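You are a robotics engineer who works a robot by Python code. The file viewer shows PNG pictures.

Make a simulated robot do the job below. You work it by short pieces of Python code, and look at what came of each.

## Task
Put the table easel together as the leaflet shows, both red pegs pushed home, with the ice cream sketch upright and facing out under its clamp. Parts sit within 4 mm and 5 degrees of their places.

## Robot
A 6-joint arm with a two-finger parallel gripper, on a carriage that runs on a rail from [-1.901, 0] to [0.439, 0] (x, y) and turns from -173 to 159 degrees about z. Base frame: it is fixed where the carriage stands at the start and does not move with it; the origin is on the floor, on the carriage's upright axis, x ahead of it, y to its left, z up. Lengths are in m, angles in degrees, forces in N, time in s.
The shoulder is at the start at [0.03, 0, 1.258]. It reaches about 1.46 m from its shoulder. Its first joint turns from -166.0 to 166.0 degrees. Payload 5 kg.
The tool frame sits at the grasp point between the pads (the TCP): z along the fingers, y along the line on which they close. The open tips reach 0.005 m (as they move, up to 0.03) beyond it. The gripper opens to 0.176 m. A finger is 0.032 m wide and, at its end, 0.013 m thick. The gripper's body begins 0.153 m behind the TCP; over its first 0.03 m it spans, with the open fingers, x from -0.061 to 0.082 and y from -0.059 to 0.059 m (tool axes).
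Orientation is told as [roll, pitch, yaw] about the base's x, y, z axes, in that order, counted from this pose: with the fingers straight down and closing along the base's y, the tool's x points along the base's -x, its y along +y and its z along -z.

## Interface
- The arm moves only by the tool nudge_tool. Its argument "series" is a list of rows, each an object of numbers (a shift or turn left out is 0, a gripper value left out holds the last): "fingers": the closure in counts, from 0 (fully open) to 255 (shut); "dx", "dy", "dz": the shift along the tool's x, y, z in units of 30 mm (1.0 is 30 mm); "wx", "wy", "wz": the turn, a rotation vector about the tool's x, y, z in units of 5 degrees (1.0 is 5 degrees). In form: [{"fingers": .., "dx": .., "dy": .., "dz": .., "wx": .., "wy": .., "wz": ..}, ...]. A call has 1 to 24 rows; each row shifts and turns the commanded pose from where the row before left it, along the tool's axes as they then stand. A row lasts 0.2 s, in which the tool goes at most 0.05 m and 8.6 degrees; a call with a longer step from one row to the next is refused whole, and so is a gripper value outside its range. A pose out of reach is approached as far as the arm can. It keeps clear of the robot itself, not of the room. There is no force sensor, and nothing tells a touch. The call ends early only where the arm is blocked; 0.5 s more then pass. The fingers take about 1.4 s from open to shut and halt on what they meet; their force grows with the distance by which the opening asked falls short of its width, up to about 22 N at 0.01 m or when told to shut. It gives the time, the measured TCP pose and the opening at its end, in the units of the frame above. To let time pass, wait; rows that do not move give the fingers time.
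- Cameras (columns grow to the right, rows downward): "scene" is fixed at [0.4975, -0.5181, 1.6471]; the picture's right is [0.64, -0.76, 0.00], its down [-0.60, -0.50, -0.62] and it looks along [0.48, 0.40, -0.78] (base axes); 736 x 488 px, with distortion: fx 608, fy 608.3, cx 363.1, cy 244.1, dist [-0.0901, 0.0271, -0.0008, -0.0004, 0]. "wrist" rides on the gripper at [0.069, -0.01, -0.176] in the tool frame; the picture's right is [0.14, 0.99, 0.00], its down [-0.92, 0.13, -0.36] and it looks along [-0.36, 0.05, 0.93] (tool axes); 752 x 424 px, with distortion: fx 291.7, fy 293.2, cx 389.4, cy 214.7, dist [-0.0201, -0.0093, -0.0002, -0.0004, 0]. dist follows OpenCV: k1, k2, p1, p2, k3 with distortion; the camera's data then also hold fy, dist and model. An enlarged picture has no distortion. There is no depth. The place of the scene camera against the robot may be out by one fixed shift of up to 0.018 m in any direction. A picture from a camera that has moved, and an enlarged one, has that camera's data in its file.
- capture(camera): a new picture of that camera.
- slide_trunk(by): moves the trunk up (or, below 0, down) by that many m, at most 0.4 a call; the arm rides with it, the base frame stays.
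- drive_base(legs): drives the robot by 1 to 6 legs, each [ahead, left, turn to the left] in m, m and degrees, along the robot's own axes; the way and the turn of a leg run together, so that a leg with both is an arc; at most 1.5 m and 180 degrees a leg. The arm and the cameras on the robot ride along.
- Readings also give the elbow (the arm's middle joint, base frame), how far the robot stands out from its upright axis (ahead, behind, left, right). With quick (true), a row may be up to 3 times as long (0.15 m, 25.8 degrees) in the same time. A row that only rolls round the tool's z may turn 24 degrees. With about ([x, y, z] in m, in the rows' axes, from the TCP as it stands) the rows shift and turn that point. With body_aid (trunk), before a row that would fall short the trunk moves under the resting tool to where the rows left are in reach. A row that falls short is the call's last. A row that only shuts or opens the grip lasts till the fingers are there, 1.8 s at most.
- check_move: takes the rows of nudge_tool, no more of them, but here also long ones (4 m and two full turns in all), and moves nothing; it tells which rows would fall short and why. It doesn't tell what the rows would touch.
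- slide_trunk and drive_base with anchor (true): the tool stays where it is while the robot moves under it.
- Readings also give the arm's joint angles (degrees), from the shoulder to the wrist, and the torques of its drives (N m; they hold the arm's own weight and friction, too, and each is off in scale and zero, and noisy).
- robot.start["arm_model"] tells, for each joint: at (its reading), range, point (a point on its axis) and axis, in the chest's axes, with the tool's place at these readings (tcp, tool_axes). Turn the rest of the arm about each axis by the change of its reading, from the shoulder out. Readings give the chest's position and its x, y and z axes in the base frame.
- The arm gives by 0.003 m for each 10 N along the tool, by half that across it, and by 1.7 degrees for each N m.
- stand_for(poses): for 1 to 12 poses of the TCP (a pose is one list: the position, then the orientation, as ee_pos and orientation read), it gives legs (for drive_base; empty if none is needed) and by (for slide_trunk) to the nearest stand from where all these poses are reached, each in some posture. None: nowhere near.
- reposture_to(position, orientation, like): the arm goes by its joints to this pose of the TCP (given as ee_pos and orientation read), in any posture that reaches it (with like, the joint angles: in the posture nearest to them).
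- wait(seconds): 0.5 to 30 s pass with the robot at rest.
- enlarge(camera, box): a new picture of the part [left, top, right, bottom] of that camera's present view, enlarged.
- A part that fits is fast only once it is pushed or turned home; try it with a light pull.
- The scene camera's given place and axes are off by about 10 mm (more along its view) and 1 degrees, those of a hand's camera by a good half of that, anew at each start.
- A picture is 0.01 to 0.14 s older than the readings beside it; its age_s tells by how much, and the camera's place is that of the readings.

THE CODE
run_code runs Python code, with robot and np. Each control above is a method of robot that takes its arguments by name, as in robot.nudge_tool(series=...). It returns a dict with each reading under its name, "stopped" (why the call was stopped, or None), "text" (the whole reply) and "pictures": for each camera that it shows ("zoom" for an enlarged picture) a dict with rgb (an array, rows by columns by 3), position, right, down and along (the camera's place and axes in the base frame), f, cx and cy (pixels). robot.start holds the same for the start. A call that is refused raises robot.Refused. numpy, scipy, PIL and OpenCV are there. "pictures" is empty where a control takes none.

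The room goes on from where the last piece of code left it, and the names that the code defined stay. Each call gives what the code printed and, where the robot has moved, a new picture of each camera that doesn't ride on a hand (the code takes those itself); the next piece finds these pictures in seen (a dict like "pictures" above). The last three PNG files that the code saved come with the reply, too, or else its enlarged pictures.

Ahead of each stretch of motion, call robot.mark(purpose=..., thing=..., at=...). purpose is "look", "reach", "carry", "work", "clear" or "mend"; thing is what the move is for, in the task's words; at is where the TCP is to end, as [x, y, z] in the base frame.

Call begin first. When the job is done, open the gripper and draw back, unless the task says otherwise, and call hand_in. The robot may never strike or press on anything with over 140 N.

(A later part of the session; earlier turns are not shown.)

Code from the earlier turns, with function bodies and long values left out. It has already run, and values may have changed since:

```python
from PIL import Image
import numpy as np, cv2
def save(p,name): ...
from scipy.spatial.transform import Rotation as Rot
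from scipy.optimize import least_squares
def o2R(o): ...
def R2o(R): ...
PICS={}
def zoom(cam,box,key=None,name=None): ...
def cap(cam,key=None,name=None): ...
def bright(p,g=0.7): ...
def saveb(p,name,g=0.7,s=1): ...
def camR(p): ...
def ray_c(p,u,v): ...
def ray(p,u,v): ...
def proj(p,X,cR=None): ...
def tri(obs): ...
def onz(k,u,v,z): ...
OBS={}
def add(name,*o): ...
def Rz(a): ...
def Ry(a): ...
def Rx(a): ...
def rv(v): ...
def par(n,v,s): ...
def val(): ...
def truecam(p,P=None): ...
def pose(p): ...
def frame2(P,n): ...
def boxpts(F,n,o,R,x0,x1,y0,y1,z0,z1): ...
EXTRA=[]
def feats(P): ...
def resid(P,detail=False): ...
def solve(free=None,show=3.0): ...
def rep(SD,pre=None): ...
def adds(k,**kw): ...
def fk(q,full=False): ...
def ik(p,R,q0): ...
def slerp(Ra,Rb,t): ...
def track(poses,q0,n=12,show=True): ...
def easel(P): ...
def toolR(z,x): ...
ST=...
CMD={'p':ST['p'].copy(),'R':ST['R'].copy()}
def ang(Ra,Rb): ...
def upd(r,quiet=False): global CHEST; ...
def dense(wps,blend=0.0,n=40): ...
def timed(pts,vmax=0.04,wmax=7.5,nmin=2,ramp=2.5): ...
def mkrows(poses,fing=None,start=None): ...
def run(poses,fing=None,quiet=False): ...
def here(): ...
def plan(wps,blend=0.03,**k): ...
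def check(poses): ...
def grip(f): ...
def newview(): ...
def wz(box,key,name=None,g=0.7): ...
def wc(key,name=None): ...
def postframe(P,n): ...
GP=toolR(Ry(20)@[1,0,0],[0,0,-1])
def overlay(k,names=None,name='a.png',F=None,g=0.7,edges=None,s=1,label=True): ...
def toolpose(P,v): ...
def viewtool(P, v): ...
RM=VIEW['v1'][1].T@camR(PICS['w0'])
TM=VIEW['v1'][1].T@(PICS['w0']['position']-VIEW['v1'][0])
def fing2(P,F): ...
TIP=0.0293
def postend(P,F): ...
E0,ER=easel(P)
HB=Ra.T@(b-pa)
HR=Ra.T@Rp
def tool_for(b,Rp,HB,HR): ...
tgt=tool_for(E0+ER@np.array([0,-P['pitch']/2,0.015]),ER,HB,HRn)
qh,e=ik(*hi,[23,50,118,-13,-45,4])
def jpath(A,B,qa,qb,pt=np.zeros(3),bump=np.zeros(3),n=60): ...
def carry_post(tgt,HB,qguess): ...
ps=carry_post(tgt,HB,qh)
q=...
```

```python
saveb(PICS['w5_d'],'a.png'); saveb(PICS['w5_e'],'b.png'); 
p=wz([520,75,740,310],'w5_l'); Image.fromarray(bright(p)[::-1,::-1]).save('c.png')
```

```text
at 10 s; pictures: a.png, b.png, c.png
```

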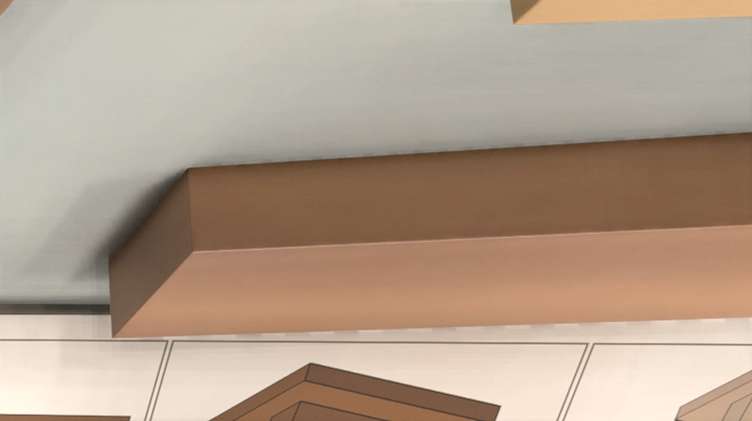

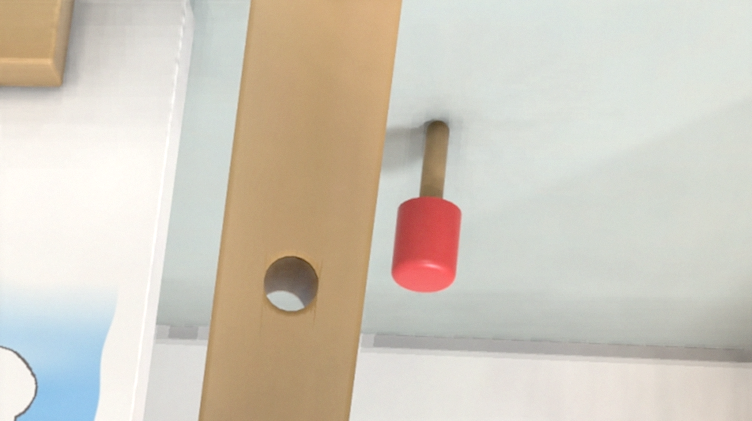

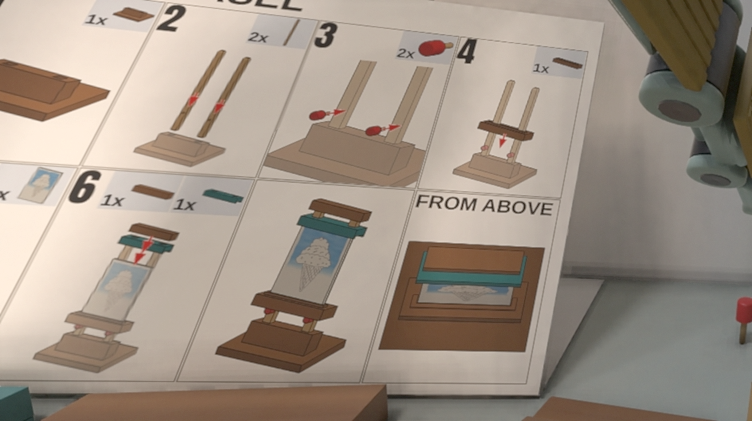

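```python
adds('w5_a',bkRD=(316,98),bkRA=(433,115),bkRB=(415,183),bkRC=(307,166),bkD=(199,21,2),bkC=(204,194,2),baC=(117,247,3))
adds('w5_b',bkLD=(264,204),bkLA=(371,220),bkLB=(310,276),bkLC=(212,262),bkA=(527,191),bkB=(361,324),baB=(299,375,3))
adds('w5_d',tbD=(193,251),tbD0=(188,169),tbC=(112,337),tbC0=(109,257),hoC=(513,23))
adds('w5_e',g2T=(423,277,2),g20=(437,127,2))
adds('s5_a',bkRA=(277,313),bkRC=(380,333),bkRD=(326,367),bkD=(337,444),bkC=(466,363))
OBS['tbC0']=[o for o in OBS['tbC0'] if o[0]!='s_top']
par('pct',0.007,0.004); par('pet',0.012,0.003)
def fixtop(P,F):
    for n in('p1','p2'):
        o,R=frame2(P,n); w=P['pw']/2; l=P['pl']/2; e=P['pet']/2
        F[n+'C']=o+R@np.array([w,-l+P['pct'],2*w]);F[n+'D']=o+R@np.array([-w,-l+P['pct'],2*w]);F[n+'D0']=o+R@np.array([-w,-l+P['pct'],0])
        F[n+'c']=o+R@np.array([e,-l,w+e]);F[n+'d']=o+R@np.array([-e,-l,w+e])
EXTRA.append(fixtop)
BODY={}
def body(n,o,R,fn,st=0.005,sr=3):
    for a in 'xyz': par(n+'_t'+a,0,st); par(n+'_r'+a,0,sr)
    BODY[n]=(np.array(o,float),np.array(R,float),fn)
def bpose(n,P=None):
    P=P or val(); o,R,fn=BODY[n]; return o+R@np.array([P[n+'_t'+a] for a in 'xyz']),R@rv([P[n+'_r'+a] for a in 'xyz'])
def bodies(P,F):
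    for n,(o,R,fn) in BODY.items():
        o,R=bpose(n,P)
        for k,x in fn(P).items(): F[n+k]=o+R@np.array(x)
EXTRA.append(bodies)
def postpts(P):
    w=P['pw']/2;D={}
    for nm,x,y in (('A',-1,1),('B',1,1),('C',1,-1),('D',-1,-1)):
        D[nm+'0']=(x*w,y*w,P['pc']);D[nm.lower()+'0']=(x*P['pe']/2,y*P['pe']/2,0)
        D[nm]=(x*w,y*w,P['pl']-P['pct']);D[nm.lower()]=(x*P['pet']/2,y*P['pet']/2,P['pl'])
    D['H']=(-w,0,P['ph']);D['Hb']=(w,0,P['ph']); return D
P=val(); pa,Ra=viewtool(P,'v5'); body('h5',pa+Ra@HB,Ra@HR,postpts)
adds('w5_a',h5D0=(317,207),h5A0=(430,224),h5d0=(332,191),h5a0=(416,203)); adds('w5_e',h5H=(291,283))
adds('s5_a',h5A0=(291,266,2),h5D0=(337,318,2),h5C0=(395,285,2))
adds('s5_b',h5A=(319,151,2),h5D=(392,207,2),h5C=(460,178,2),h5a=(354,129,3),h5d=(402,166,3),h5c=(448,146,3),h5b=(399,109,3))
par('skw',0.13,0.02);par('skh',0.16,0.03);par('skt',0.01,0.005)
def skpts(P):
    D={}
    for nm,x,y in (('A',-1,1),('B',1,1),('C',1,-1),('D',-1,-1)):
        D[nm]=(x*P['skt']/2,y*P['skw']/2,P['skh']);D[nm+'0']=(x*P['skt']/2,y*P['skw']/2,0)
    return D
body('sk',(onz('s_sketch',164,285,0.805)+onz('s_sketch',415,444,0.805))/2,np.eye(3),skpts,0.02,15)
adds('s_sketch',skA=(241,56),skB=(252,41),skD=(543,229),skC=(555,214),skA0=(164,285,2),skD0=(415,444,2))
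adds('w5_c',skD0=(220,49,2),skA0=(456,52,2),skD=(156,379))
SD=solve(); rep(SD,('zt','fz','w_','s_','p','b','lean','h5','sk','g','v5'))
P=val(); E0,ER=easel(P); b,Rp=bpose('h5'); print('foot in easel',ER.T@(b-E0)*1000-[0,-P['pitch']*500,0],'rot',Rot.from_matrix(ER.T@Rp).as_rotvec(degrees=True))
o,R=bpose('sk'); print('sketch',o,Rot.from_matrix(R).as_euler('xyz',degrees=True))
```

```text
rms 0.62 558
   ('tbC0', 'w5_d', array([-0.5,  5.6]))
   ('p2A', 'w0_postA', array([0.9, 4.8]))
   ('p2D', 's_postB', array([4.9, 1.2]))
   ('p1D0', 'w0_postB', array([-3.9, -1.8]))
   ('baC0', 's_base2', array([-6.6,  6.9]))
   ('f2Lm', 'w2_f', array([-1.3,  3.1]))
   ('f2Rm', 'w2_f', array([ 0.5, -3.5]))
   ('f2Rm', 's2_f', array([-4.3,  0.2]))
   ('h5D0', 's5_a', array([3.2, 1.4]))
s_tx=5.67±1.46; s_rx=0.15±0.08; w_tx=1.96±0.31; w_rx=0.13±0.06; s_ty=-10.52±1.36; s_ry=-0.21±0.08; w_ty=-1.10±0.41; w_ry=-0.38±0.06; s_tz=1.38±1.38; s_rz=0.89±0.08; w_tz=-1.34±0.64; w_rz=0.47±0.08; zt=802.19±0.88; pitch=95.99±0.18; bax=892.39±0.94; bay=-269.86±0.43; baa=-12.76±0.11; baw=159.16±1.01; bal=198.48±0.83; bah=18.43±0.60; bkx=-6.61±0.52; bkz=61.77±0.43; bkw=43.19±0.26; bkl=149.56±0.35; lean=11.75±0.24; bhx=0.10±0.14; bhs=18.25±0.10; p1x=756.03±0.36; p1y=57.66±0.40; p1a=1.50±0.09; p2x=810.90±0.39; p2y=59.21±0.41; p2a=-0.15±0.09; pw=18.04±0.11; pl=334.14±0.60; pc=4.18±0.13; ph=69.94±0.20; g1x=861.10±0.62; g1y=-122.02±0.45; g2x=1089.73±1.46; g2y=-318.67±0.64; gl=40.22±0.44; fz42=28.66±0.77; pe=13.77±0.18; v5_tx=-0.24±0.37; v5_rx=0.03±0.05; v5_ty=0.14±0.38; v5_ry=-0.08±0.05; v5_tz=0.46±0.35; v5_rz=0.01±0.05; pct=5.94±0.18; pet=12.35±0.23; h5_tx=-0.43±0.92; h5_rx=-0.13±0.12; h5_ty=0.33±0.45; h5_ry=0.18±0.15; h5_tz=1.46±0.66; h5_rz=-0.17±0.69; skw=129.10±0.53; skh=179.35±1.37; skt=9.20±0.58; sk_tx=4.03±1.61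; sk_rx=-0.04±0.20; sk_ty=-3.38±0.84; sk_ry=0.04±0.39; sk_tz=1.83±1.49; sk_rz=-0.14±0.29
foot in easel [ 1.8256  2.0901 11.4015] rot [-0.0285  0.1298 -0.1314]
sketch [ 1.0341 -0.4363  0.8068] [-0.0391  0.0375 -0.1353]
at 10 s; pictures: none, as the robot has not moved
```

```python
def rel(d,R=None): return (CMD['p']+(ER if R is None else R)@np.array(d)/1000,CMD['R'].copy())
ps=plan([rel([-1.8,-2.1,-7]),rel([-1.8,-2.1,-40])],blend=0.004,vmax=0.007)
r=run(ps)
newview(); wc('w6'); wz([340,40,480,150],'w6_a','a.png'); saveb(zoom('scene',[370,310,492,391],'s6_a'),'b.png')
pa,Ra=viewtool(val(),ST['view']); print(ER.T@(pa-CMD['p'])*1000, ER.T@(viewtool(val(),'v5')[0]-tgt[0])*1000)
```

```text
t 12.2 stop None p [0.8648, -0.3122, 0.9685] o [-0.5, -58.3, -12.1] w 0.0177 q [ 24.   53.1 124.2 -11.7 -55.7   0.4] 
   err mm [-2.2  0.  -0.6] deg [-0.27 -0.01  0.11] tq [7.57, -68.93, -3.04, -7.33, -0.7, -3.06, -0.34] chest [-0.0007, -0.0007, 1.2578]
[-0.2321  0.1513 -0.1694] [ 1.4014 -1.2183 -1.931 ]
at 12 s; pictures: scene, a.png, b.png
```

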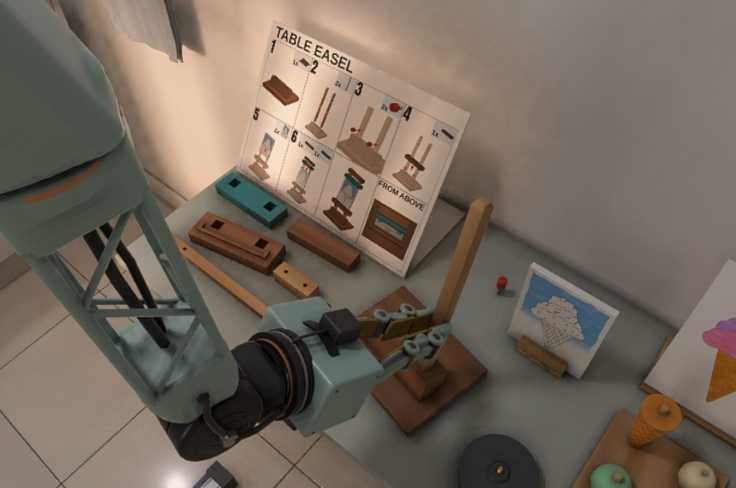

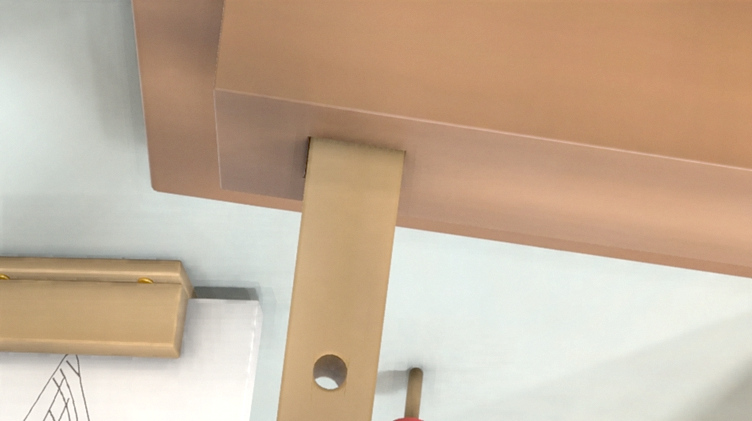

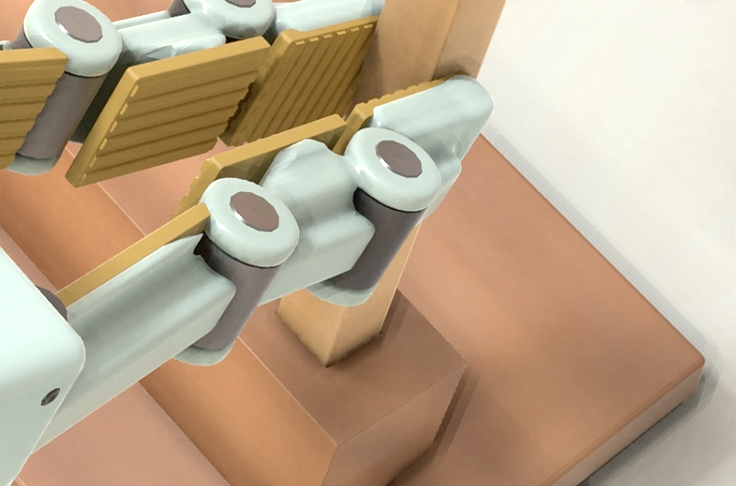

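```python
def dev():
    p=cap('wrist'); p['view']=None; Rt=camR(p)@RM.T; pt=np.array(p['position'])-Rt@TM
    return pt,Rt
def status():
    pt,Rt=dev(); print('  cam-tool in easel',ER.T@(pt-E0)*1000,' dev',ER.T@(pt-CMD['p'])*1000,'rot',Rot.from_matrix(ER.T@Rt@CMD['R'].T@ER).as_rotvec(degrees=True).round(2))
status()
robot.mark(purpose='work',thing='first post',at=[float(x) for x in CMD['p']-ER[:,2]*0.018])
r=run(plan([rel([0,0,-17])],blend=0,vmax=0.005)); status()
newview(); wc('w7'); wz([340,40,480,150],'w7_a','a.png'); saveb(zoom('scene',[370,310,492,391],'s7_a'),'b.png')
```

```text
cam-tool in easel [-30.3214 -46.776  100.9709]  dev [-0.2321  0.1513 -0.1694] rot [-0.21 -0.06 -0.08]
t 13.6 stop None p [0.8643, -0.3115, 0.9563] o [-0.2, -58.5, -12.4] w 0.0177 q [ 24.2  54.5 124.2 -11.7 -57.3   0.2] 
   err mm [ 0.7 -0.   3.9] deg [-0.16 -0.24  0.06] tq [7.48, -59.54, -1.36, -3.26, -1.02, 0.6, -0.31] chest [-0.0009, -0.0007, 1.2579]
  cam-tool in easel [-31.0523 -46.6528  86.7581]  dev [-0.963   0.2745  2.6178] rot [-0.14 -0.31  0.03]
at 14 s; pictures: scene, a.png, b.png
```

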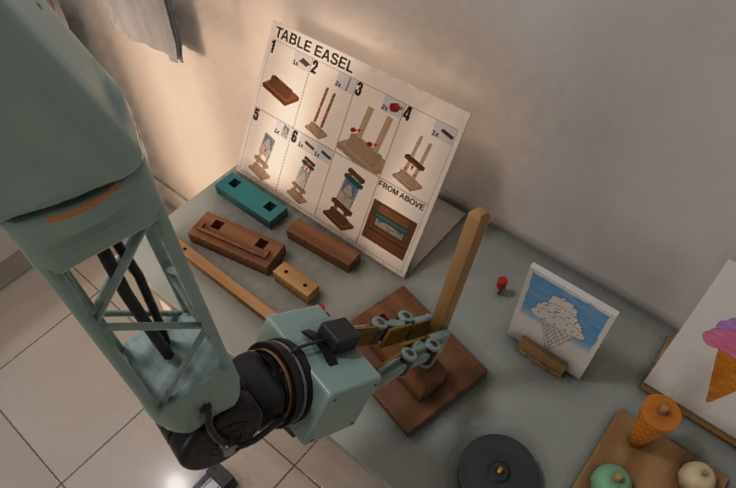

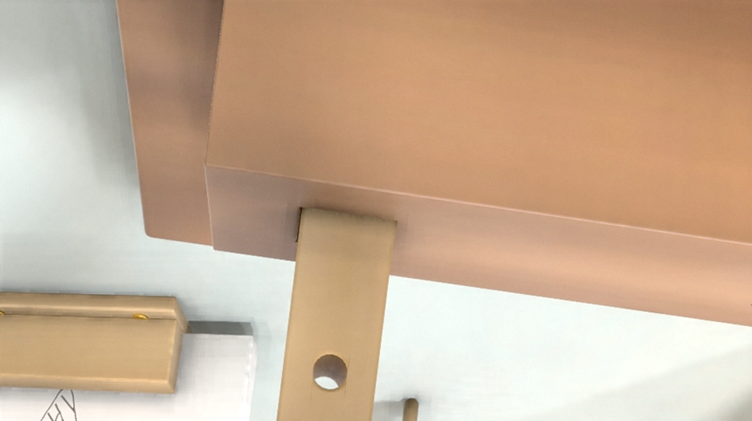

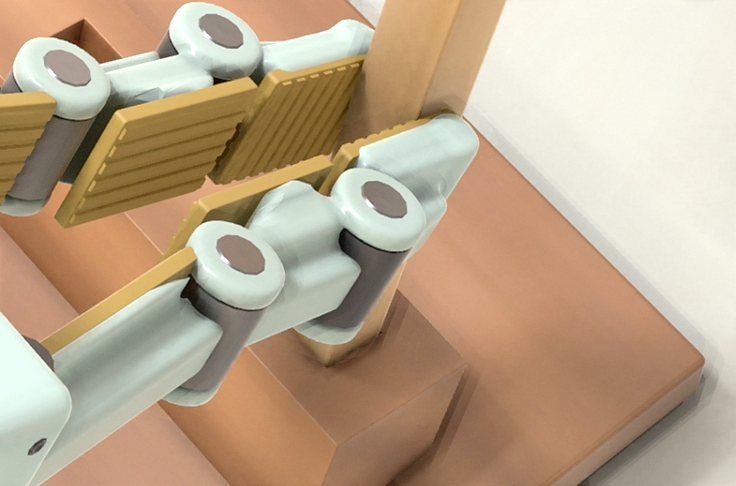

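```python
r=run(plan([rel([0,0,-3])],blend=0,vmax=0.003)); status()
newview(); wc('w8'); wz([340,40,480,150],'w8_a','a.png'); saveb(zoom('scene',[420,190,542,271],'s8_b'),'b.png')
```

```text
t 14.5 stop None p [0.8642, -0.3117, 0.9559] o [-0.1, -58.9, -12.4] w 0.0177 q [ 24.2  54.7 124.3 -11.8 -58.    0.1] 
   err mm [ 1.1 -0.4  6.4] deg [-0.2  -0.64  0.15] tq [9.22, -57.69, -2.23, -1.59, -0.77, 1.89, -0.38] chest [-0.001, -0.0006, 1.2579]
  cam-tool in easel [-30.6919 -47.0015  86.7504]  dev [-0.6026 -0.0742  5.6102] rot [-0.09 -0.75  0.07]
at 15 s; pictures: scene, a.png, b.png
```

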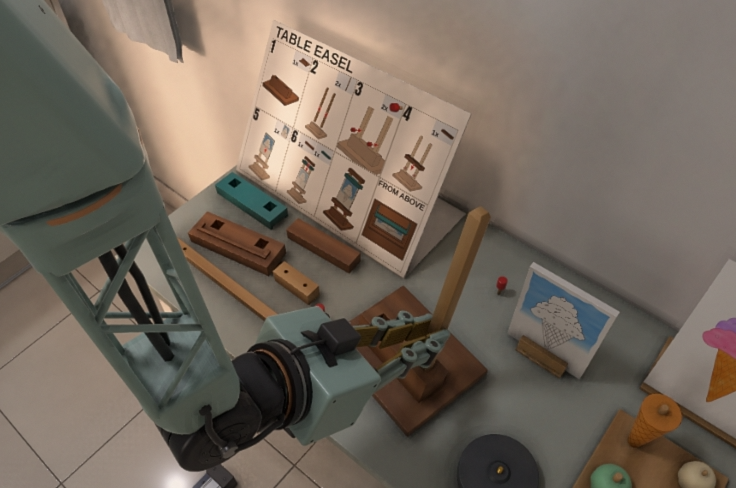

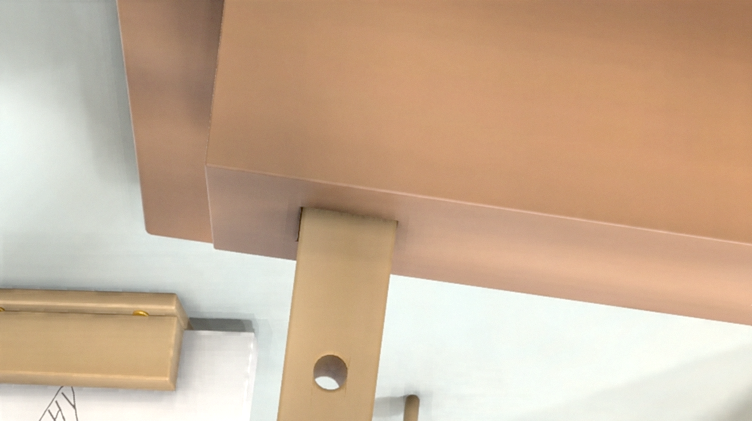

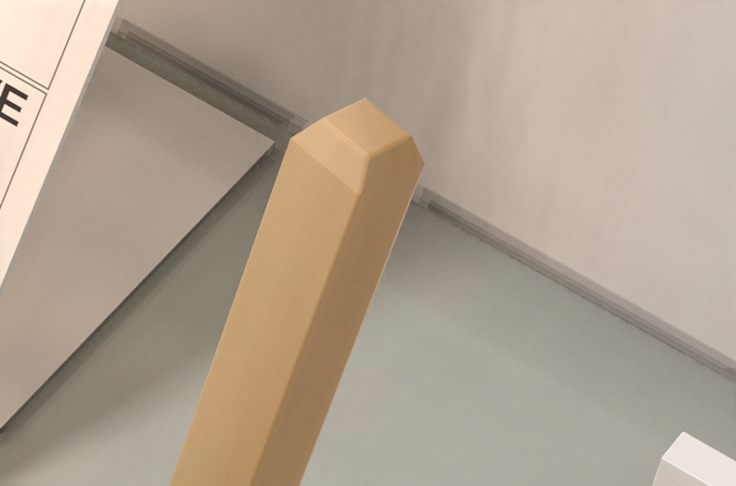

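```python
saveb(PICS['w8'],'c.png')
p=wz([625,115,752,245],'w8_l7'); Image.fromarray(bright(p)[::-1,::-1]).resize((1504,842),Image.BICUBIC).save('a.png')
p=wz([500,225,660,335],'w8_l4'); Image.fromarray(bright(p)[::-1,::-1]).resize((1504,842),Image.BICUBIC).save('b.png')
```

```text
at 15 s; pictures: c.png, a.png, b.png
```

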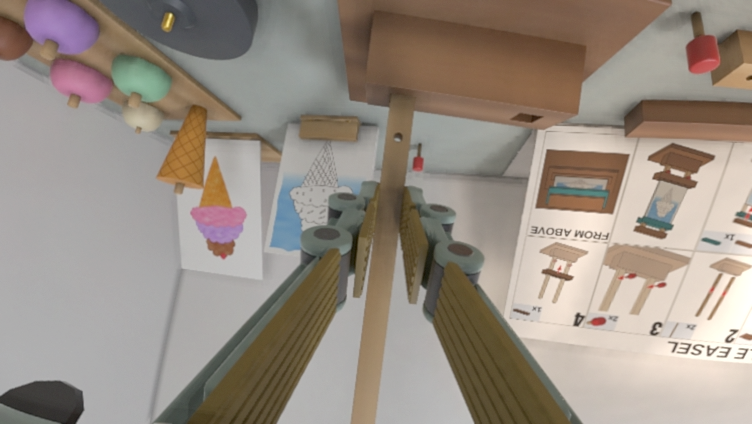

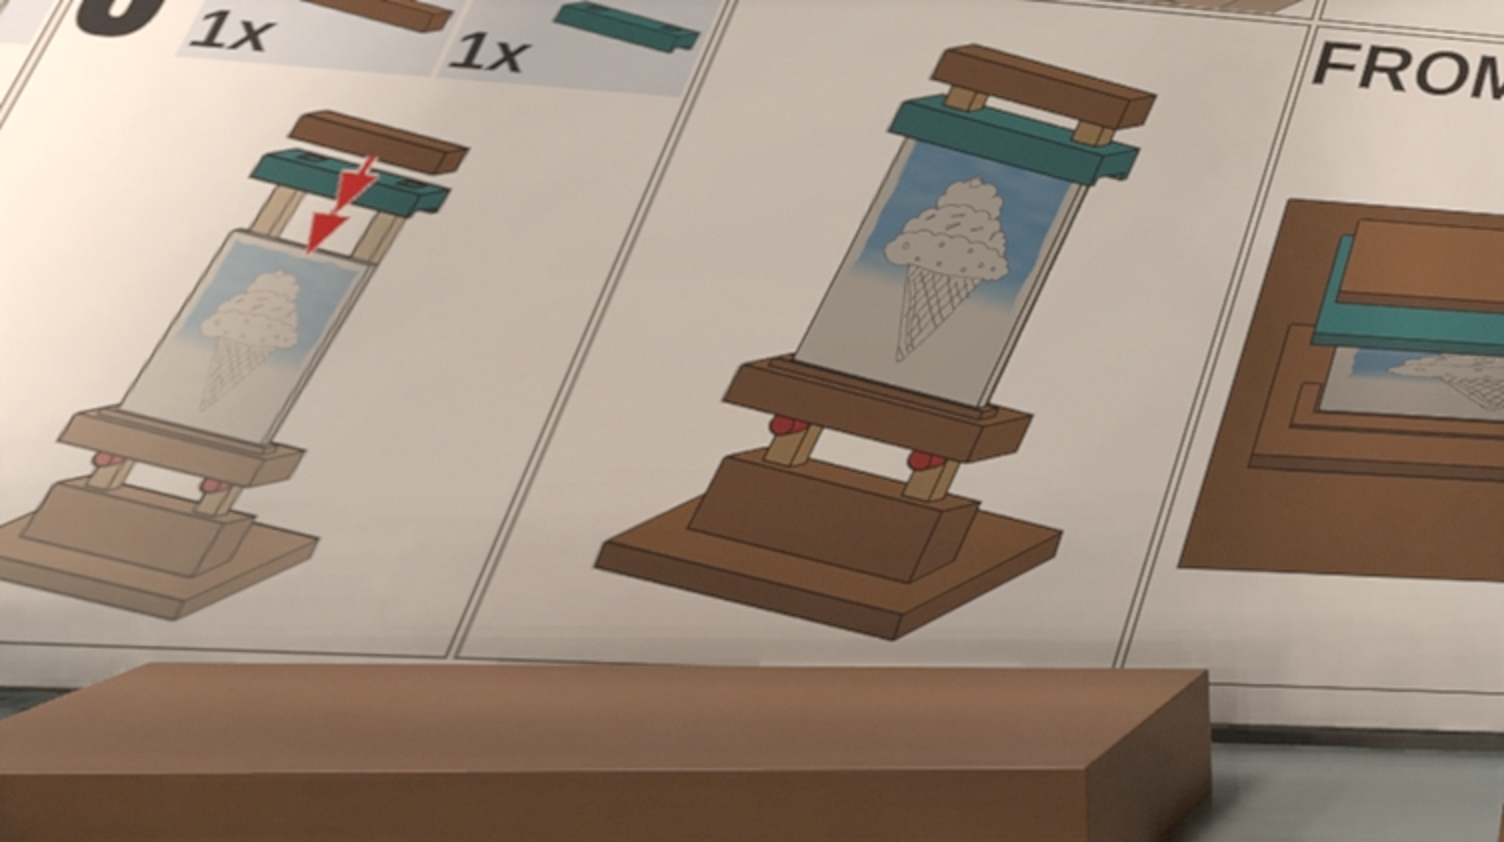

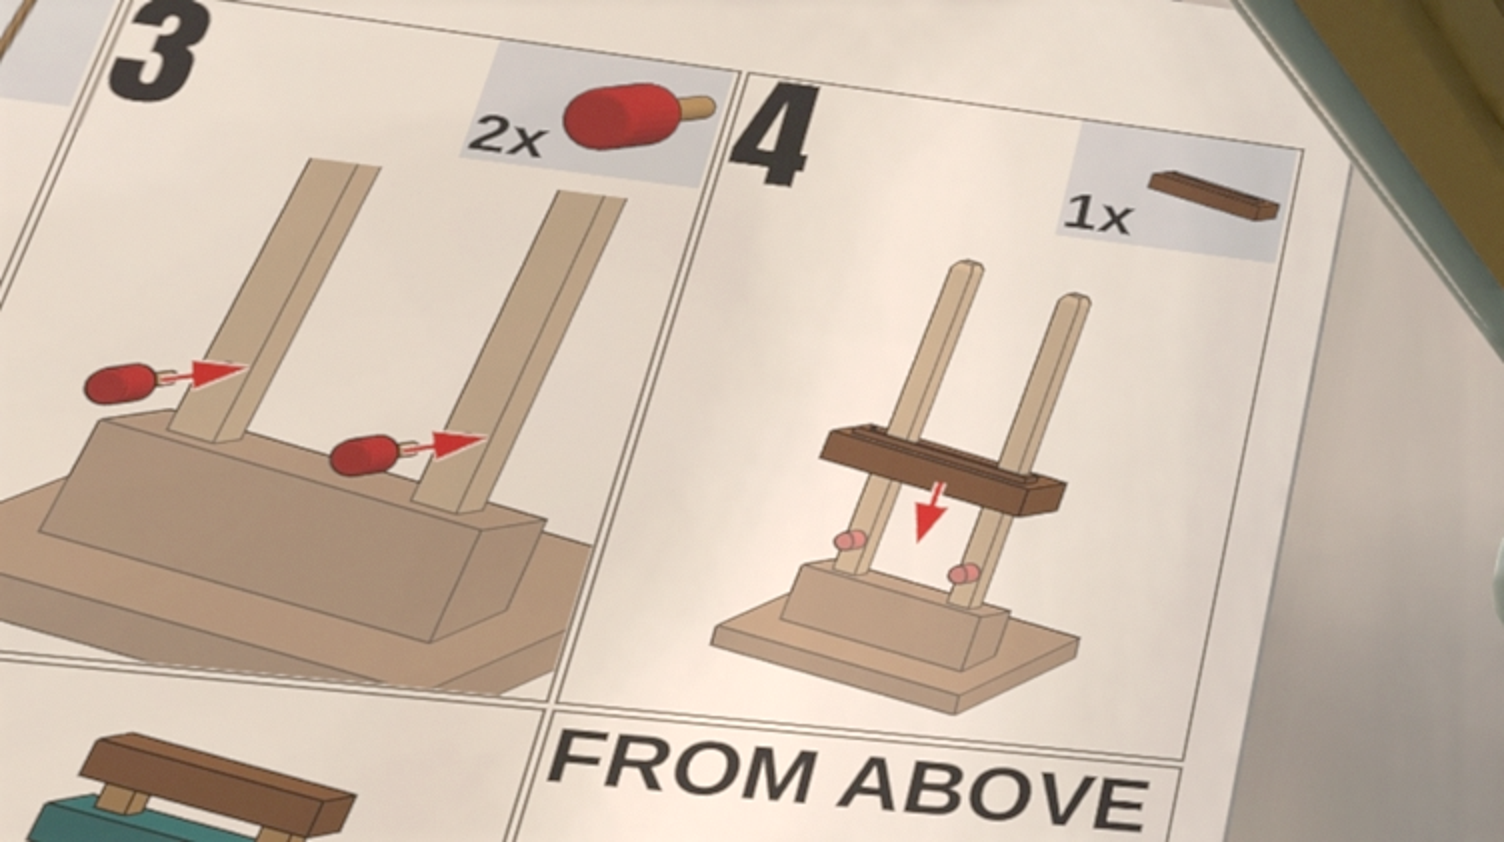

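```python
P=val();F=feats(P);E0,ER=easel(P)
toE=lambda X:ER.T@(X-E0)*1000
known={'baA':(604,543),'baA0':(594,566),'baD':(902,613),'baD0':(892,639),'baC':(1062,532),'baC0':(1054,556),'bkA':(732,457),'bkD':(941,510),'bkC':(979,502),'bkA0':(688,528),'bkD0':(909,581),'bkLA':(765,459),'bkLD':(794,466),'bkRA':(902,493),'bkRD':(931,501)}
parts={'sh':{'A':(743,364),'A0':(722,401),'D':(981,423),'D0':(966,461),'C':(1032,415),'C0':(1018,452)},'te':{'A':(903,102),'A0':(888,131),'D':(1103,154),'D0':(1093,184),'C':(1139,148),'C0':(1127,177)},'tb':{'A':(944,49),'A0':(931,77),'D':(1126,99),'D0':(1116,128),'C':(1156,95),'C0':(1144,123),'B':(973,44)}}
def pts(h):
    X=[toE(F[k]) for k in known]; U=list(known.values())
    for (n,d),hh in zip(parts.items(),h):
        o,R=frame2(P,n); hx=P.get(n+'hx',0)
        for k,uv in d.items(): X.append((R.T@(F[n+k]-o)-[hx,0,0])*1000+[0,0,hh]);U.append(uv)
    return np.array(X),np.array(U,float)
def f(x):
    X,U=pts(x[:3]); M=np.r_[x[3:],1].reshape(3,4); Y=np.c_[X/300,np.ones(len(X))]@M.T
    return np.r_[(Y[:,:2]/Y[:,2:]*500-U).ravel(),(x[1]-x[0]-25.1-179.4+4)/1.5]
X,U=pts([38,238,280]); A=np.linalg.lstsq(np.c_[X/300,np.ones(len(X))],U/500,rcond=None)[0].T
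s=least_squares(f,np.r_[38,238,280,A.ravel(),0,0,0]); print('bottom heights shelf, clamp, bar',s.x[:3],np.sqrt(np.diag(np.linalg.inv(s.jac.T@s.jac)))[:3]*np.std(s.fun),np.std(s.fun)); print(s.fun.round(1))
```

```text
bottom heights shelf, clamp, bar [ 37.9041 237.7627 279.5803] [0.6924 1.7855 2.1512] 1.3858241167402285
[ 1.8 -1.9  1.2  1.9 -1.2 -0.7 -0.4  0.1  0.5 -0.9  0.3  0.5 -5.2 -1.1  1.7 -0.6  2.5 -1.2  1.9  0.3  0.3  0.7 -0.5  0.9 -3.1  0.4  0.8  1.2 -2.1 -0.4 -1.1
  0.4  1.2 -0.4  1.9  2.2  0.1  0.4  1.1 -0.  -1.1 -1.3  0.5 -1.8  0.2 -0.8  0.1 -0.3 -3.8 -0.4  0.5  0.4 -1.1  1.   1.5 -0.2 -0.1  0.6  3.1 -0.4 -0.2 -0.6
 -0.3  0.  -1.4  0.6  0.5  1.6 -0.4]
at 15 s; pictures: none, as the robot has not moved
```

```python
P=val()
def tooltri(obs):
    A=np.zeros((3,3));b=np.zeros(3)
    for v,u,w in obs:
        c,d=ray(PICS['s0'],u,w); p,R=viewtool(P,v); c=R.T@(c-p); d=R.T@d; M=np.eye(3)-np.outer(d,d);A+=M;b+=M@c
    return np.linalg.solve(A,b)
print('dark box',tooltri([('v8',338,335),('v3',203,253),('v2',213,236),('v5',348,300)]))
def boxcloud(x0,x1,y0,y1,z0,z1,st=0.008):
    g=[np.linspace(a,b,max(2,int((b-a)/st)+1)) for a,b in((x0,x1),(y0,y1),(z0,z1))]
    X=np.array(np.meshgrid(*g,indexing='ij')).reshape(3,-1).T
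    m=(np.isclose(X,[x0,y0,z0])|np.isclose(X,[x1,y1,z1])).any(1); return X[m]
def gcloud(w):
    h=w/2; L=[boxcloud(-.061,.082,-.059,.059,-.26,-.153,.012),boxcloud(-.105,-.055,-.025,.045,-.225,-.165,.012),boxcloud(.06,.10,-.04,.02,-.22,-.165,.012)]
    for s in(1,-1):
        for B in (boxcloud(-.016,.016,h,h+.013,0.005,.03),boxcloud(-.018,.018,h,h+.03,-.03,0.005),boxcloud(-.018,.018,h,h+.036,-.08,-.03),boxcloud(-.018,.018,0.03,max(.065,h+.036),-.153,-.08,.012)):
            L.append(B*[1,s,1])
    return np.vstack(L)
OBST={}
def obst(n,o,R,lo,hi): OBST[n]=(np.array(o,float),np.array(R,float),np.array(lo,float),np.array(hi,float))
def clear(poses,w,extra=None,skip=()):
    res={}
    for i,(p,R) in enumerate(poses):
        C=gcloud(w[i] if isinstance(w,(list,np.ndarray)) else w) if w is not None else np.zeros((0,3))
        if extra is not None: C=np.vstack([C,extra])
        X=p+C@R.T
        for n,(o,Q,lo,hi) in OBST.items():
            if n in skip: continue
            Y=(X-o)@Q; d=np.maximum(lo-Y,Y-hi); d=np.linalg.norm(np.maximum(d,0),axis=1)+np.minimum(d.max(1),0); j=d.argmin()
            if n not in res or d[j]<res[n][0]: res[n]=(d[j],i,C[j])
    print({n:(round(v[0]*1000),v[1],tuple(int(x) for x in (v[2]*1000).round())) for n,v in res.items() if v[0]<0.06})
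def setobst():
    P=val(); E0,ER=easel(P)
    obst('table',[0,0,P['zt']],np.eye(3),[0.715,-1.2,-.03],[1.3,0.26,0])
    for n in('sh','te','tb','ba','ho'):
        o,R=frame2(P,n); obst(n,o,R,[-P[n+'w']/2,-P[n+'l']/2,0],[P[n+'w']/2,P[n+'l']/2,P[n+'h']])
    obst('block',E0,ER,[-.022,-.075,-.05],[.022,.075,0])
    for n in('g1','g2'): obst(n,[P[n+'x'],P[n+'y'],P['zt']],np.eye(3),[-.008,-.008,0],[.008,.008,.04])
    o,R=bpose('sk'); obst('sk',o,R,[-.005,-.065,0],[.005,.065,.18])
setobst()
obst('postR',E0,ER,[-.009,-.057,0],[.009,-.039,.294])
# leaflet corners
saveb(zoom('scene',[370,90,492,290],'s_leafR'),'a.png'); saveb(zoom('scene',[215,10,337,190],'s_leafL'),'b.png')
b,Rp=postframe(P,'p2'); Rg=Rp@GP; g=b+Rp@np.array([0.0005,0,0.120])-Rg[:,2]*TIP; pre=(g-Rg[:,2]*0.06,Rg)
un=rel([0,0,5.5]); bk=(un[0]-ER[:,0]*0.05,un[1])
mid,qa,qb=jpath(bk,pre,ST['q'],[4,50,110,42,30,45],bump=[-0.02,0,0.01],n=30)
ps=timed(dense([un]+mid,0.03)); clear(ps,0.038); clear([(g,Rg)],0.036); print(len(ps),qa,qb)
```

```text
dark box [-0.0491  0.0014 -0.1782]
{'table': (59, 17, (-16, 19, 30)), 'sh': (36, 17, (-16, 32, 30)), 'postR': (9, 0, (-16, -19, 30))}
{'table': (2, 0, (-16, 18, 30)), 'sh': (0, 0, (-18, 48, 5))}
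18 [ 24.985   53.0278 130.274  -11.9528 -61.4569  -0.8005] [  2.7453  52.719  102.4522  39.8967  32.1911  51.9565]
at 15 s; pictures: a.png, b.png
```

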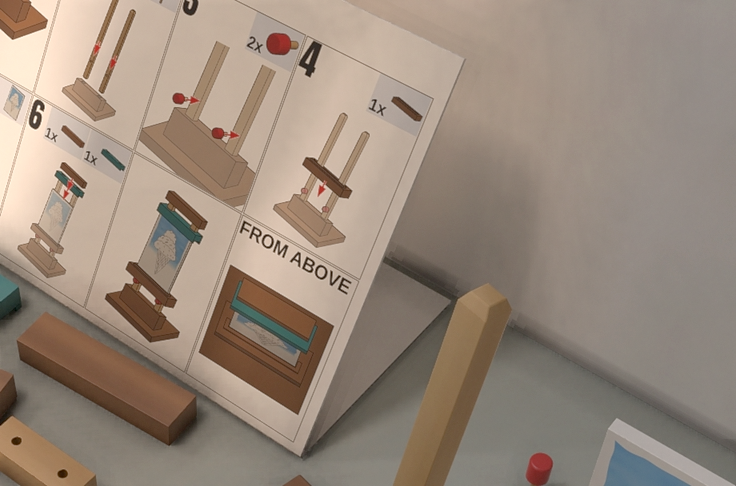

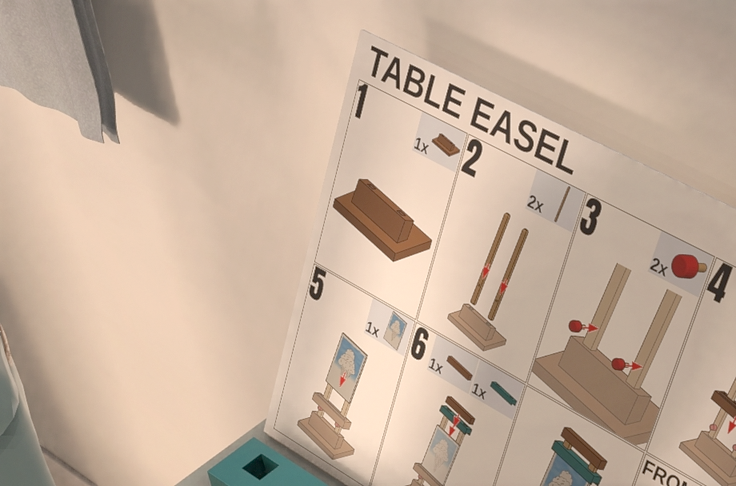

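```python
def ontoolx(k,u,v,x):
    c,d=ray(PICS[k],u,v); p,R=viewtool(val(),PICS[k]['view']); c=R.T@(c-p); d=R.T@d; return (c+d*(x-c[0])/d[0])*1000
for nm,uv,x in (('L knuckle c',(188,82),.019),('L knuckle out',(134,97),.016),('L knuckle in',(243,100),.016),('L knuckle far',(185,68),.017),('L tip out',(245,41),.014),('R knuckle c',(577,131),.019),('R knuckle out',(628,152),.016),('R tip out',(518,74),.014),('L mid c',(107,184),.019),('L mid out',(28,205),.016),('R mid c',(661,251),.019),('R mid out',(734,280),.016),('L pad end',(268,100),.0155),('R pad end',(496,125),.0155),('L pad2 end',(224,196),.0155),('R pad2 end',(543,235),.0155)):
    print(nm,ontoolx('w2_f',*uv,x).round(1))
# leaflet corners
L={'br':tri([('s_leafR',304,455),('w5_b',332,379)]),'tr':tri([('s_leafR',464,58),('w5',506,303)]),'bl':tri([('s_leafL',266,445),('w0_teal',612,347),('w2_b',668,72)])}
print(L)
```

```text
L knuckle c [ 19.  -38.1 -22.6]
L knuckle out [ 16.  -47.3 -26.3]
L knuckle in [ 16.  -27.8 -20.4]
L knuckle far [ 17.  -41.7  -7.7]
L tip out [ 14.  -34.6  30.2]
R knuckle c [ 19.   36.9 -23. ]
R knuckle out [ 16.   47.7 -23. ]
R tip out [14.  35.  31.7]
L mid c [ 19.  -39.2 -70.7]
L mid out [ 16.  -48.8 -73.7]
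R mid c [ 19.   38.1 -71.1]
R mid out [ 16.   49.3 -71.5]
L pad end [ 15.5 -23.3 -17.1]
R pad end [ 15.5  22.8 -15.1]
L pad2 end [ 15.5 -24.3 -62.8]
R pad2 end [ 15.5  23.5 -63.2]
{'br': (array([ 1.0174, -0.1748,  0.8028]), [np.float64(0.7), np.float64(0.7)]), 'tr': (array([ 1.1624, -0.1753,  1.0666]), [np.float64(0.7), np.float64(0.7)]), 'bl': (array([1.0124, 0.2427, 0.8036]), [np.float64(6.8), np.float64(3.3), np.float64(3.5)])}
at 15 s; pictures: none, as the robot has not moved
```

```python
def gcloud(w):
    h=w/2; L=[boxcloud(-.061,.082,-.059,.059,-.26,-.153,.012),boxcloud(.06,.10,-.04,.02,-.22,-.165,.012)]
    for s in(1,-1):
        for B in (boxcloud(-.016,.016,h,h+.015,-0.01,.03,.005),boxcloud(-.019,.019,h,h+.029,-.085,-.01),boxcloud(-.019,.019,min(0.03,h),max(.065,h+.03),-.153,-.085,.012)):
            L.append(B*[1,s,1])
    return np.vstack(L)
obst('leaflet',[1.014,0.035,0.802],Ry(29),[0,-.21,0],[.004,.21,.303])
clear(ps,0.038); clear([(g,Rg)],0.038)
robot.mark(purpose='clear',thing='first post',at=[float(x) for x in bk[0]])
r=run([un,un,un],fing=[255,200,200])
robot.mark(purpose='reach',thing='second post',at=[float(x) for x in g])
ps=timed(dense([here()]+mid,0.03)); check(ps)
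r=run(ps)
newview(); wc('w9','a.png'); wz([360,15,520,165],'w9_a','b.png'); saveb(zoom('scene',[390,180,560,390],'s9'),'c.png')
```

```text
{'table': (59, 17, (-16, 19, 30)), 'sh': (36, 17, (-16, 34, 30)), 'postR': (9, 0, (-16, -19, 30))}
{'table': (2, 0, (-16, 19, 30)), 'sh': (2, 0, (16, 34, 30))}
t 15.4 stop None p [0.8633, -0.3115, 0.9544] o [-0.3, -58.4, -12.3] w 0.0383 q [ 24.1  54.5 124.3 -11.6 -57.1   0.1] 
   err mm [-0.8  0.1 -0.5] deg [-0.19 -0.13  0.08] tq [7.02, -69.33, -2.29, -7.27, -0.85, -3.14, -0.66] chest [-0.0006, -0.0007, 1.2578]
18 rows: every row is in reach
t 19.6 stop None p [0.8106, 0.0763, 0.8952] o [0.0, 19.9, -90.3] w 0.0383 q [  2.7  52.7 102.7  40.1  32.   51.8] 
   err mm [-0.3  0.6  0.6] deg [-0.1   0.   -0.15] tq [6.51, -73.35, -4.54, -14.23, -0.27, 0.47, -0.21] chest [-0.0007, -0.0008, 1.2578]
at 20 s; pictures: scene, a.png, b.png, c.png
```

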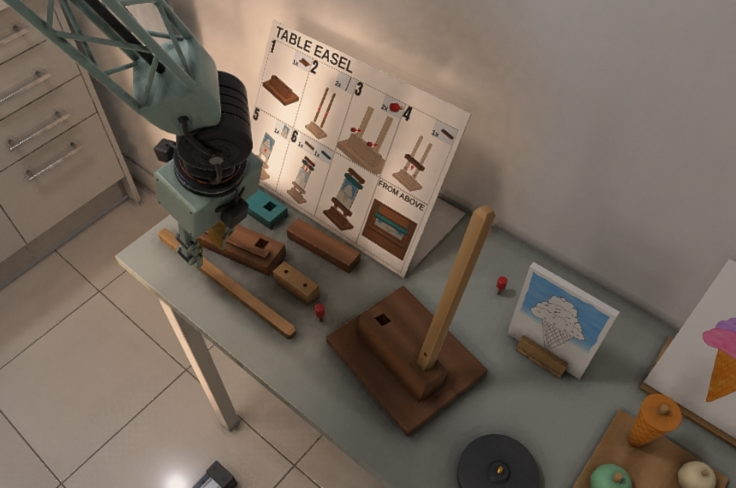

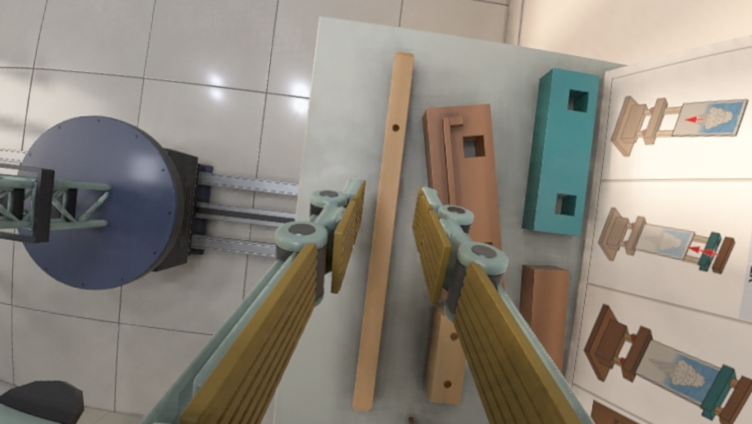

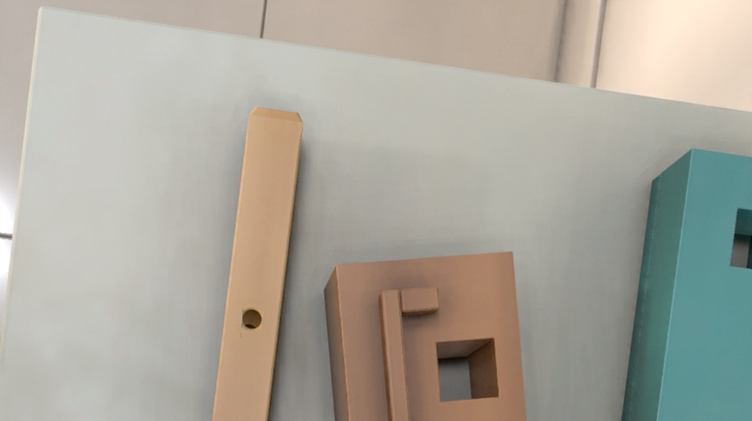

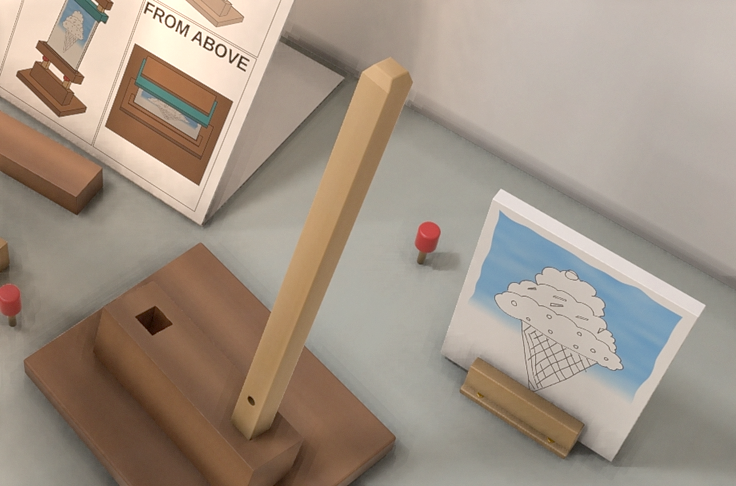

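```python
adds('w9_a',p2A=(249,115),p2B=(303,122),p2H=(251,319),p2a=(255,107),p2b=(298,112),shA=(336,265),shB=(513,251),shA0=(323,290),shLA=(437,342),shLB=(494,338),shLC=(499,396),shLD=(441,401),teA=(692,149),teA0=(652,181))
SD=solve(free=lambda k:k.startswith(('v9','p2')),show=5); rep(SD)
P=val(); pa,Ra=viewtool(P,'v9'); off=pa-CMD['p']; print(off*1000)
b,Rp=postframe(P,'p2'); Rg=Rp@GP; g=b+Rp@np.array([0.0,0,0.120])-Rg[:,2]*TIP
print(g, Rg.T@(g-pa)); clear([(g,Rg)],0.030)
ps=plan([(g-off*0.5,Rg)],vmax=0.022); r=run(ps,fing=211)
newview(); wc('w10','a.png'); wz([380,25,520,165],'w10_a','b.png'); wz([295,165,485,310],'w10_f','c.png')
```

```text
rms 0.61 586
   ('tbC0', 'w5_d', array([-0.5,  5.6]))
   ('baC0', 's_base2', array([-6.6,  6.9]))
p2x=810.92±0.07; p2y=59.21±0.07; p2a=-0.16±0.03; v9_tx=-0.60±0.25; v9_rx=0.05±0.05; v9_ty=0.24±0.26; v9_ry=0.05±0.05; v9_tz=0.15±0.32; v9_rz=0.05±0.05
[0.7597 1.2748 1.0227]
[0.811  0.0963 0.8387] [-0.0014 -0.0007  0.0601]
{'table': (3, 0, (-16, 15, 30)), 'sh': (6, 0, (16, 30, 30))}
t 21.1 stop None p [0.8091, 0.0969, 0.838] o [0.0, 19.9, -90.2] w 0.0301 q [  1.3  57.  102.2  45.2  28.9  47.5] 
   err mm [-1.5  1.3 -0.2] deg [-0.1   0.   -0.04] tq [8.86, -74.62, -3.24, -11.93, -0.66, 0.65, -0.5] chest [-0.0007, -0.0007, 1.2578]
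at 21 s; pictures: scene, a.png, b.png, c.png
```

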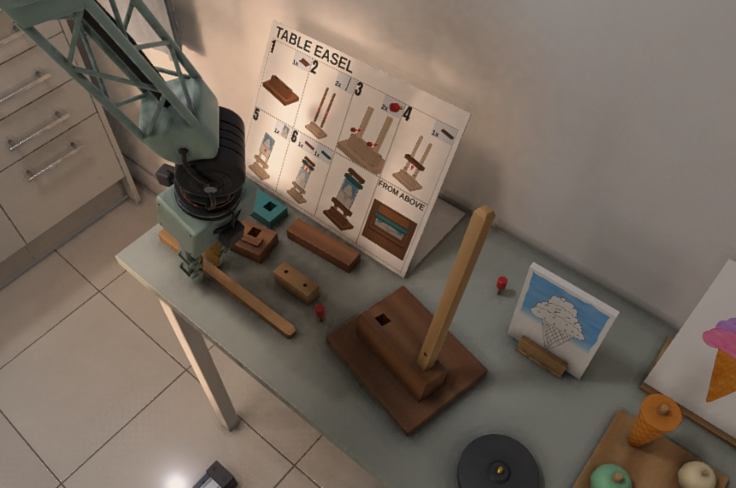

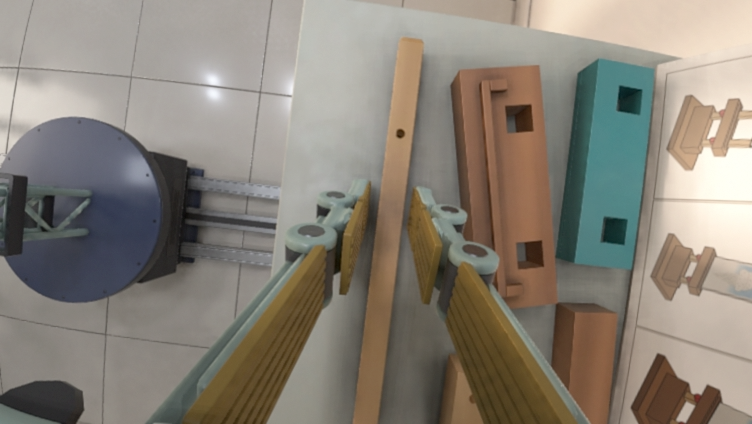

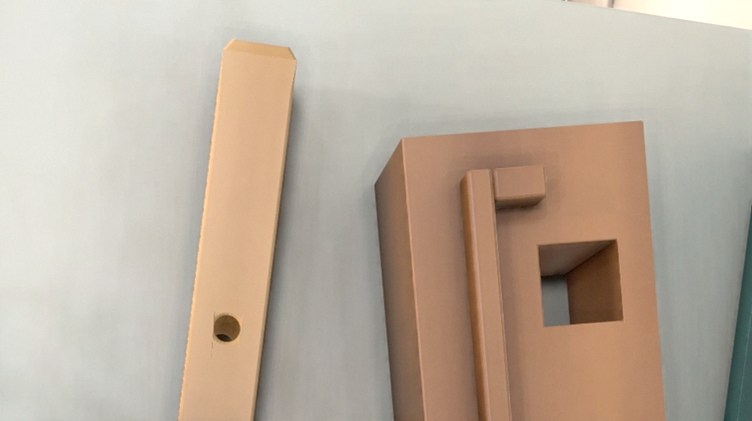

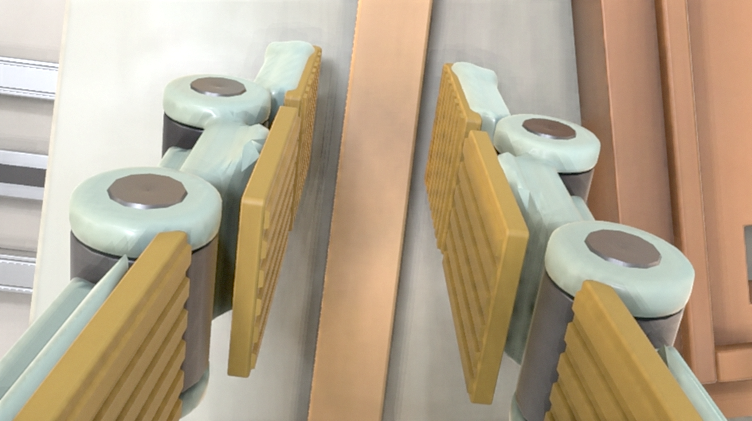

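```python
P=val(); pa,Ra=viewtool(P,'v10'); b,Rp=postframe(P,'p2'); HB=Ra.T@(b-pa); HR=Ra.T@Rp; print(HB,HR); HB[1]=0
E0,ER=easel(P)
tgt=tool_for(E0+ER@np.array([0,P['pitch']/2,0.012]),ER,HB,GP.T)
ps=carry_post(tgt,HB,[16,50,124,-5,-52,1])
pc=HB+boxcloud(-.009,.009,-.009,.009,0,.334)@HR.T
clear(ps[2:],0.018,pc); check(ps)
q=ST['q']
for p,R in ps: q,e=ik(p,R,q); print(q.round(0),end=' ')
```

```text
[0.1133 0.0006 0.07  ] [[-0.3447  0.0018 -0.9387]
 [-0.0001  1.      0.0019]
 [ 0.9387  0.0008 -0.3447]]
{'sh': (40, 0, (72, 9, 64)), 'ba': (53, 16, (110, 9, 78)), 'block': (12, 16, (116, 9, 62)), 'g1': (40, 0, (-196, 10, -34)), 'postR': (53, 16, (-19, -38, -10))}
19 rows: every row is in reach
[  1.  56. 102.  44.  29.  49.] [  1.  55. 102.  42.  30.  51.] [  1.  51. 103.  39.  30.  51.] [  2.  49. 105.  37.  25.  49.] [  2.  47. 107.  34.  20.  46.] [  2.  46. 108.  32.  16.  43.] [  2.  44. 110.  29.  11.  40.] [  3.  43. 112.  26.   6.  37.] [  3.  42. 113.  22.   1.  35.] [  3.  41. 115.  22.  -4.  29.] [  4.  41. 117.  19. -10.  26.] [  5.  40. 118.  16. -15.  22.] [  6.  41. 120.  13. -21.  19.] [  8.  41. 121.   9. -27.  15.] [  9.  42. 122.   6. -33.  11.] [ 12.  44. 124.   3. -40.   7.] [ 14.  46. 124.  -1. -48.   2.] [ 15.  49. 125.  -2. -52.   0.] [ 15.  49. 125.  -2. -52.   0.]
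at 21 s; pictures: scene
```

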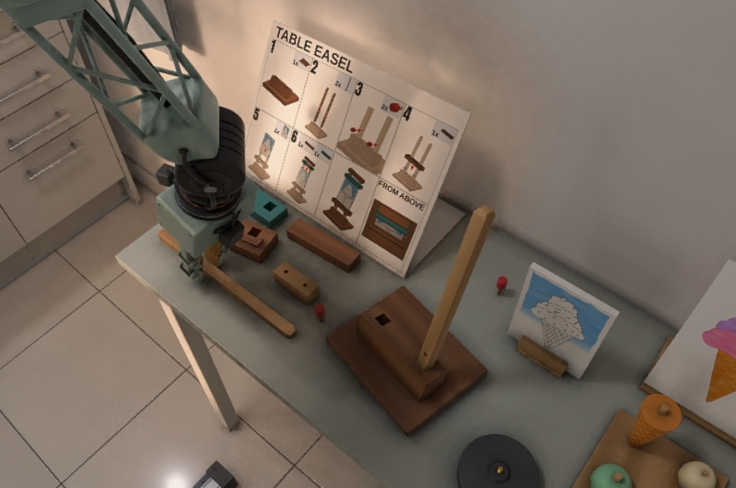

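```python
r=grip(255)
robot.mark(purpose='carry',thing='second post',at=[float(x) for x in tgt[0]-ER[:,2]*0.052])
r=run(ps)
newview(); wc('w11','a.png'); wz([340,0,480,90],'w11_a','b.png'); saveb(zoom('scene',[322,270,444,351],'s11_a'),'c.png')
wz([210,0,350,130],'w11_b'); wz([350,90,475,160],'w11_e'); zoom('scene',[390,120,512,231],'s11_b')
```

```text
t 21.9 stop None p [0.8094, 0.0968, 0.8375] o [0.0, 19.9, -90.2] w 0.0181 q [  1.3  57.  102.1  45.2  28.9  47.4] 
   err mm [-1.2  1.2 -0.7] deg [-0.1   0.   -0.04] tq [7.42, -76.21, -0.92, -11.63, -0.27, 0.66, -0.47] chest [-0.0006, -0.0007, 1.2578]
t 26.2 stop None p [0.8978, -0.2217, 1.01] o [-0.2, -58.3, -12.4] w 0.0181 q [ 15.1  49.3 125.1  -2.7 -52.8   0.2] 
   err mm [-1.3  0.5  1.1] deg [-0.11 -0.03  0.19] tq [7.79, -70.44, -2.66, -8.89, -0.78, -3.53, -0.45] chest [-0.0006, -0.0007, 1.2578]
at 26 s; pictures: scene, a.png, b.png, c.png
```

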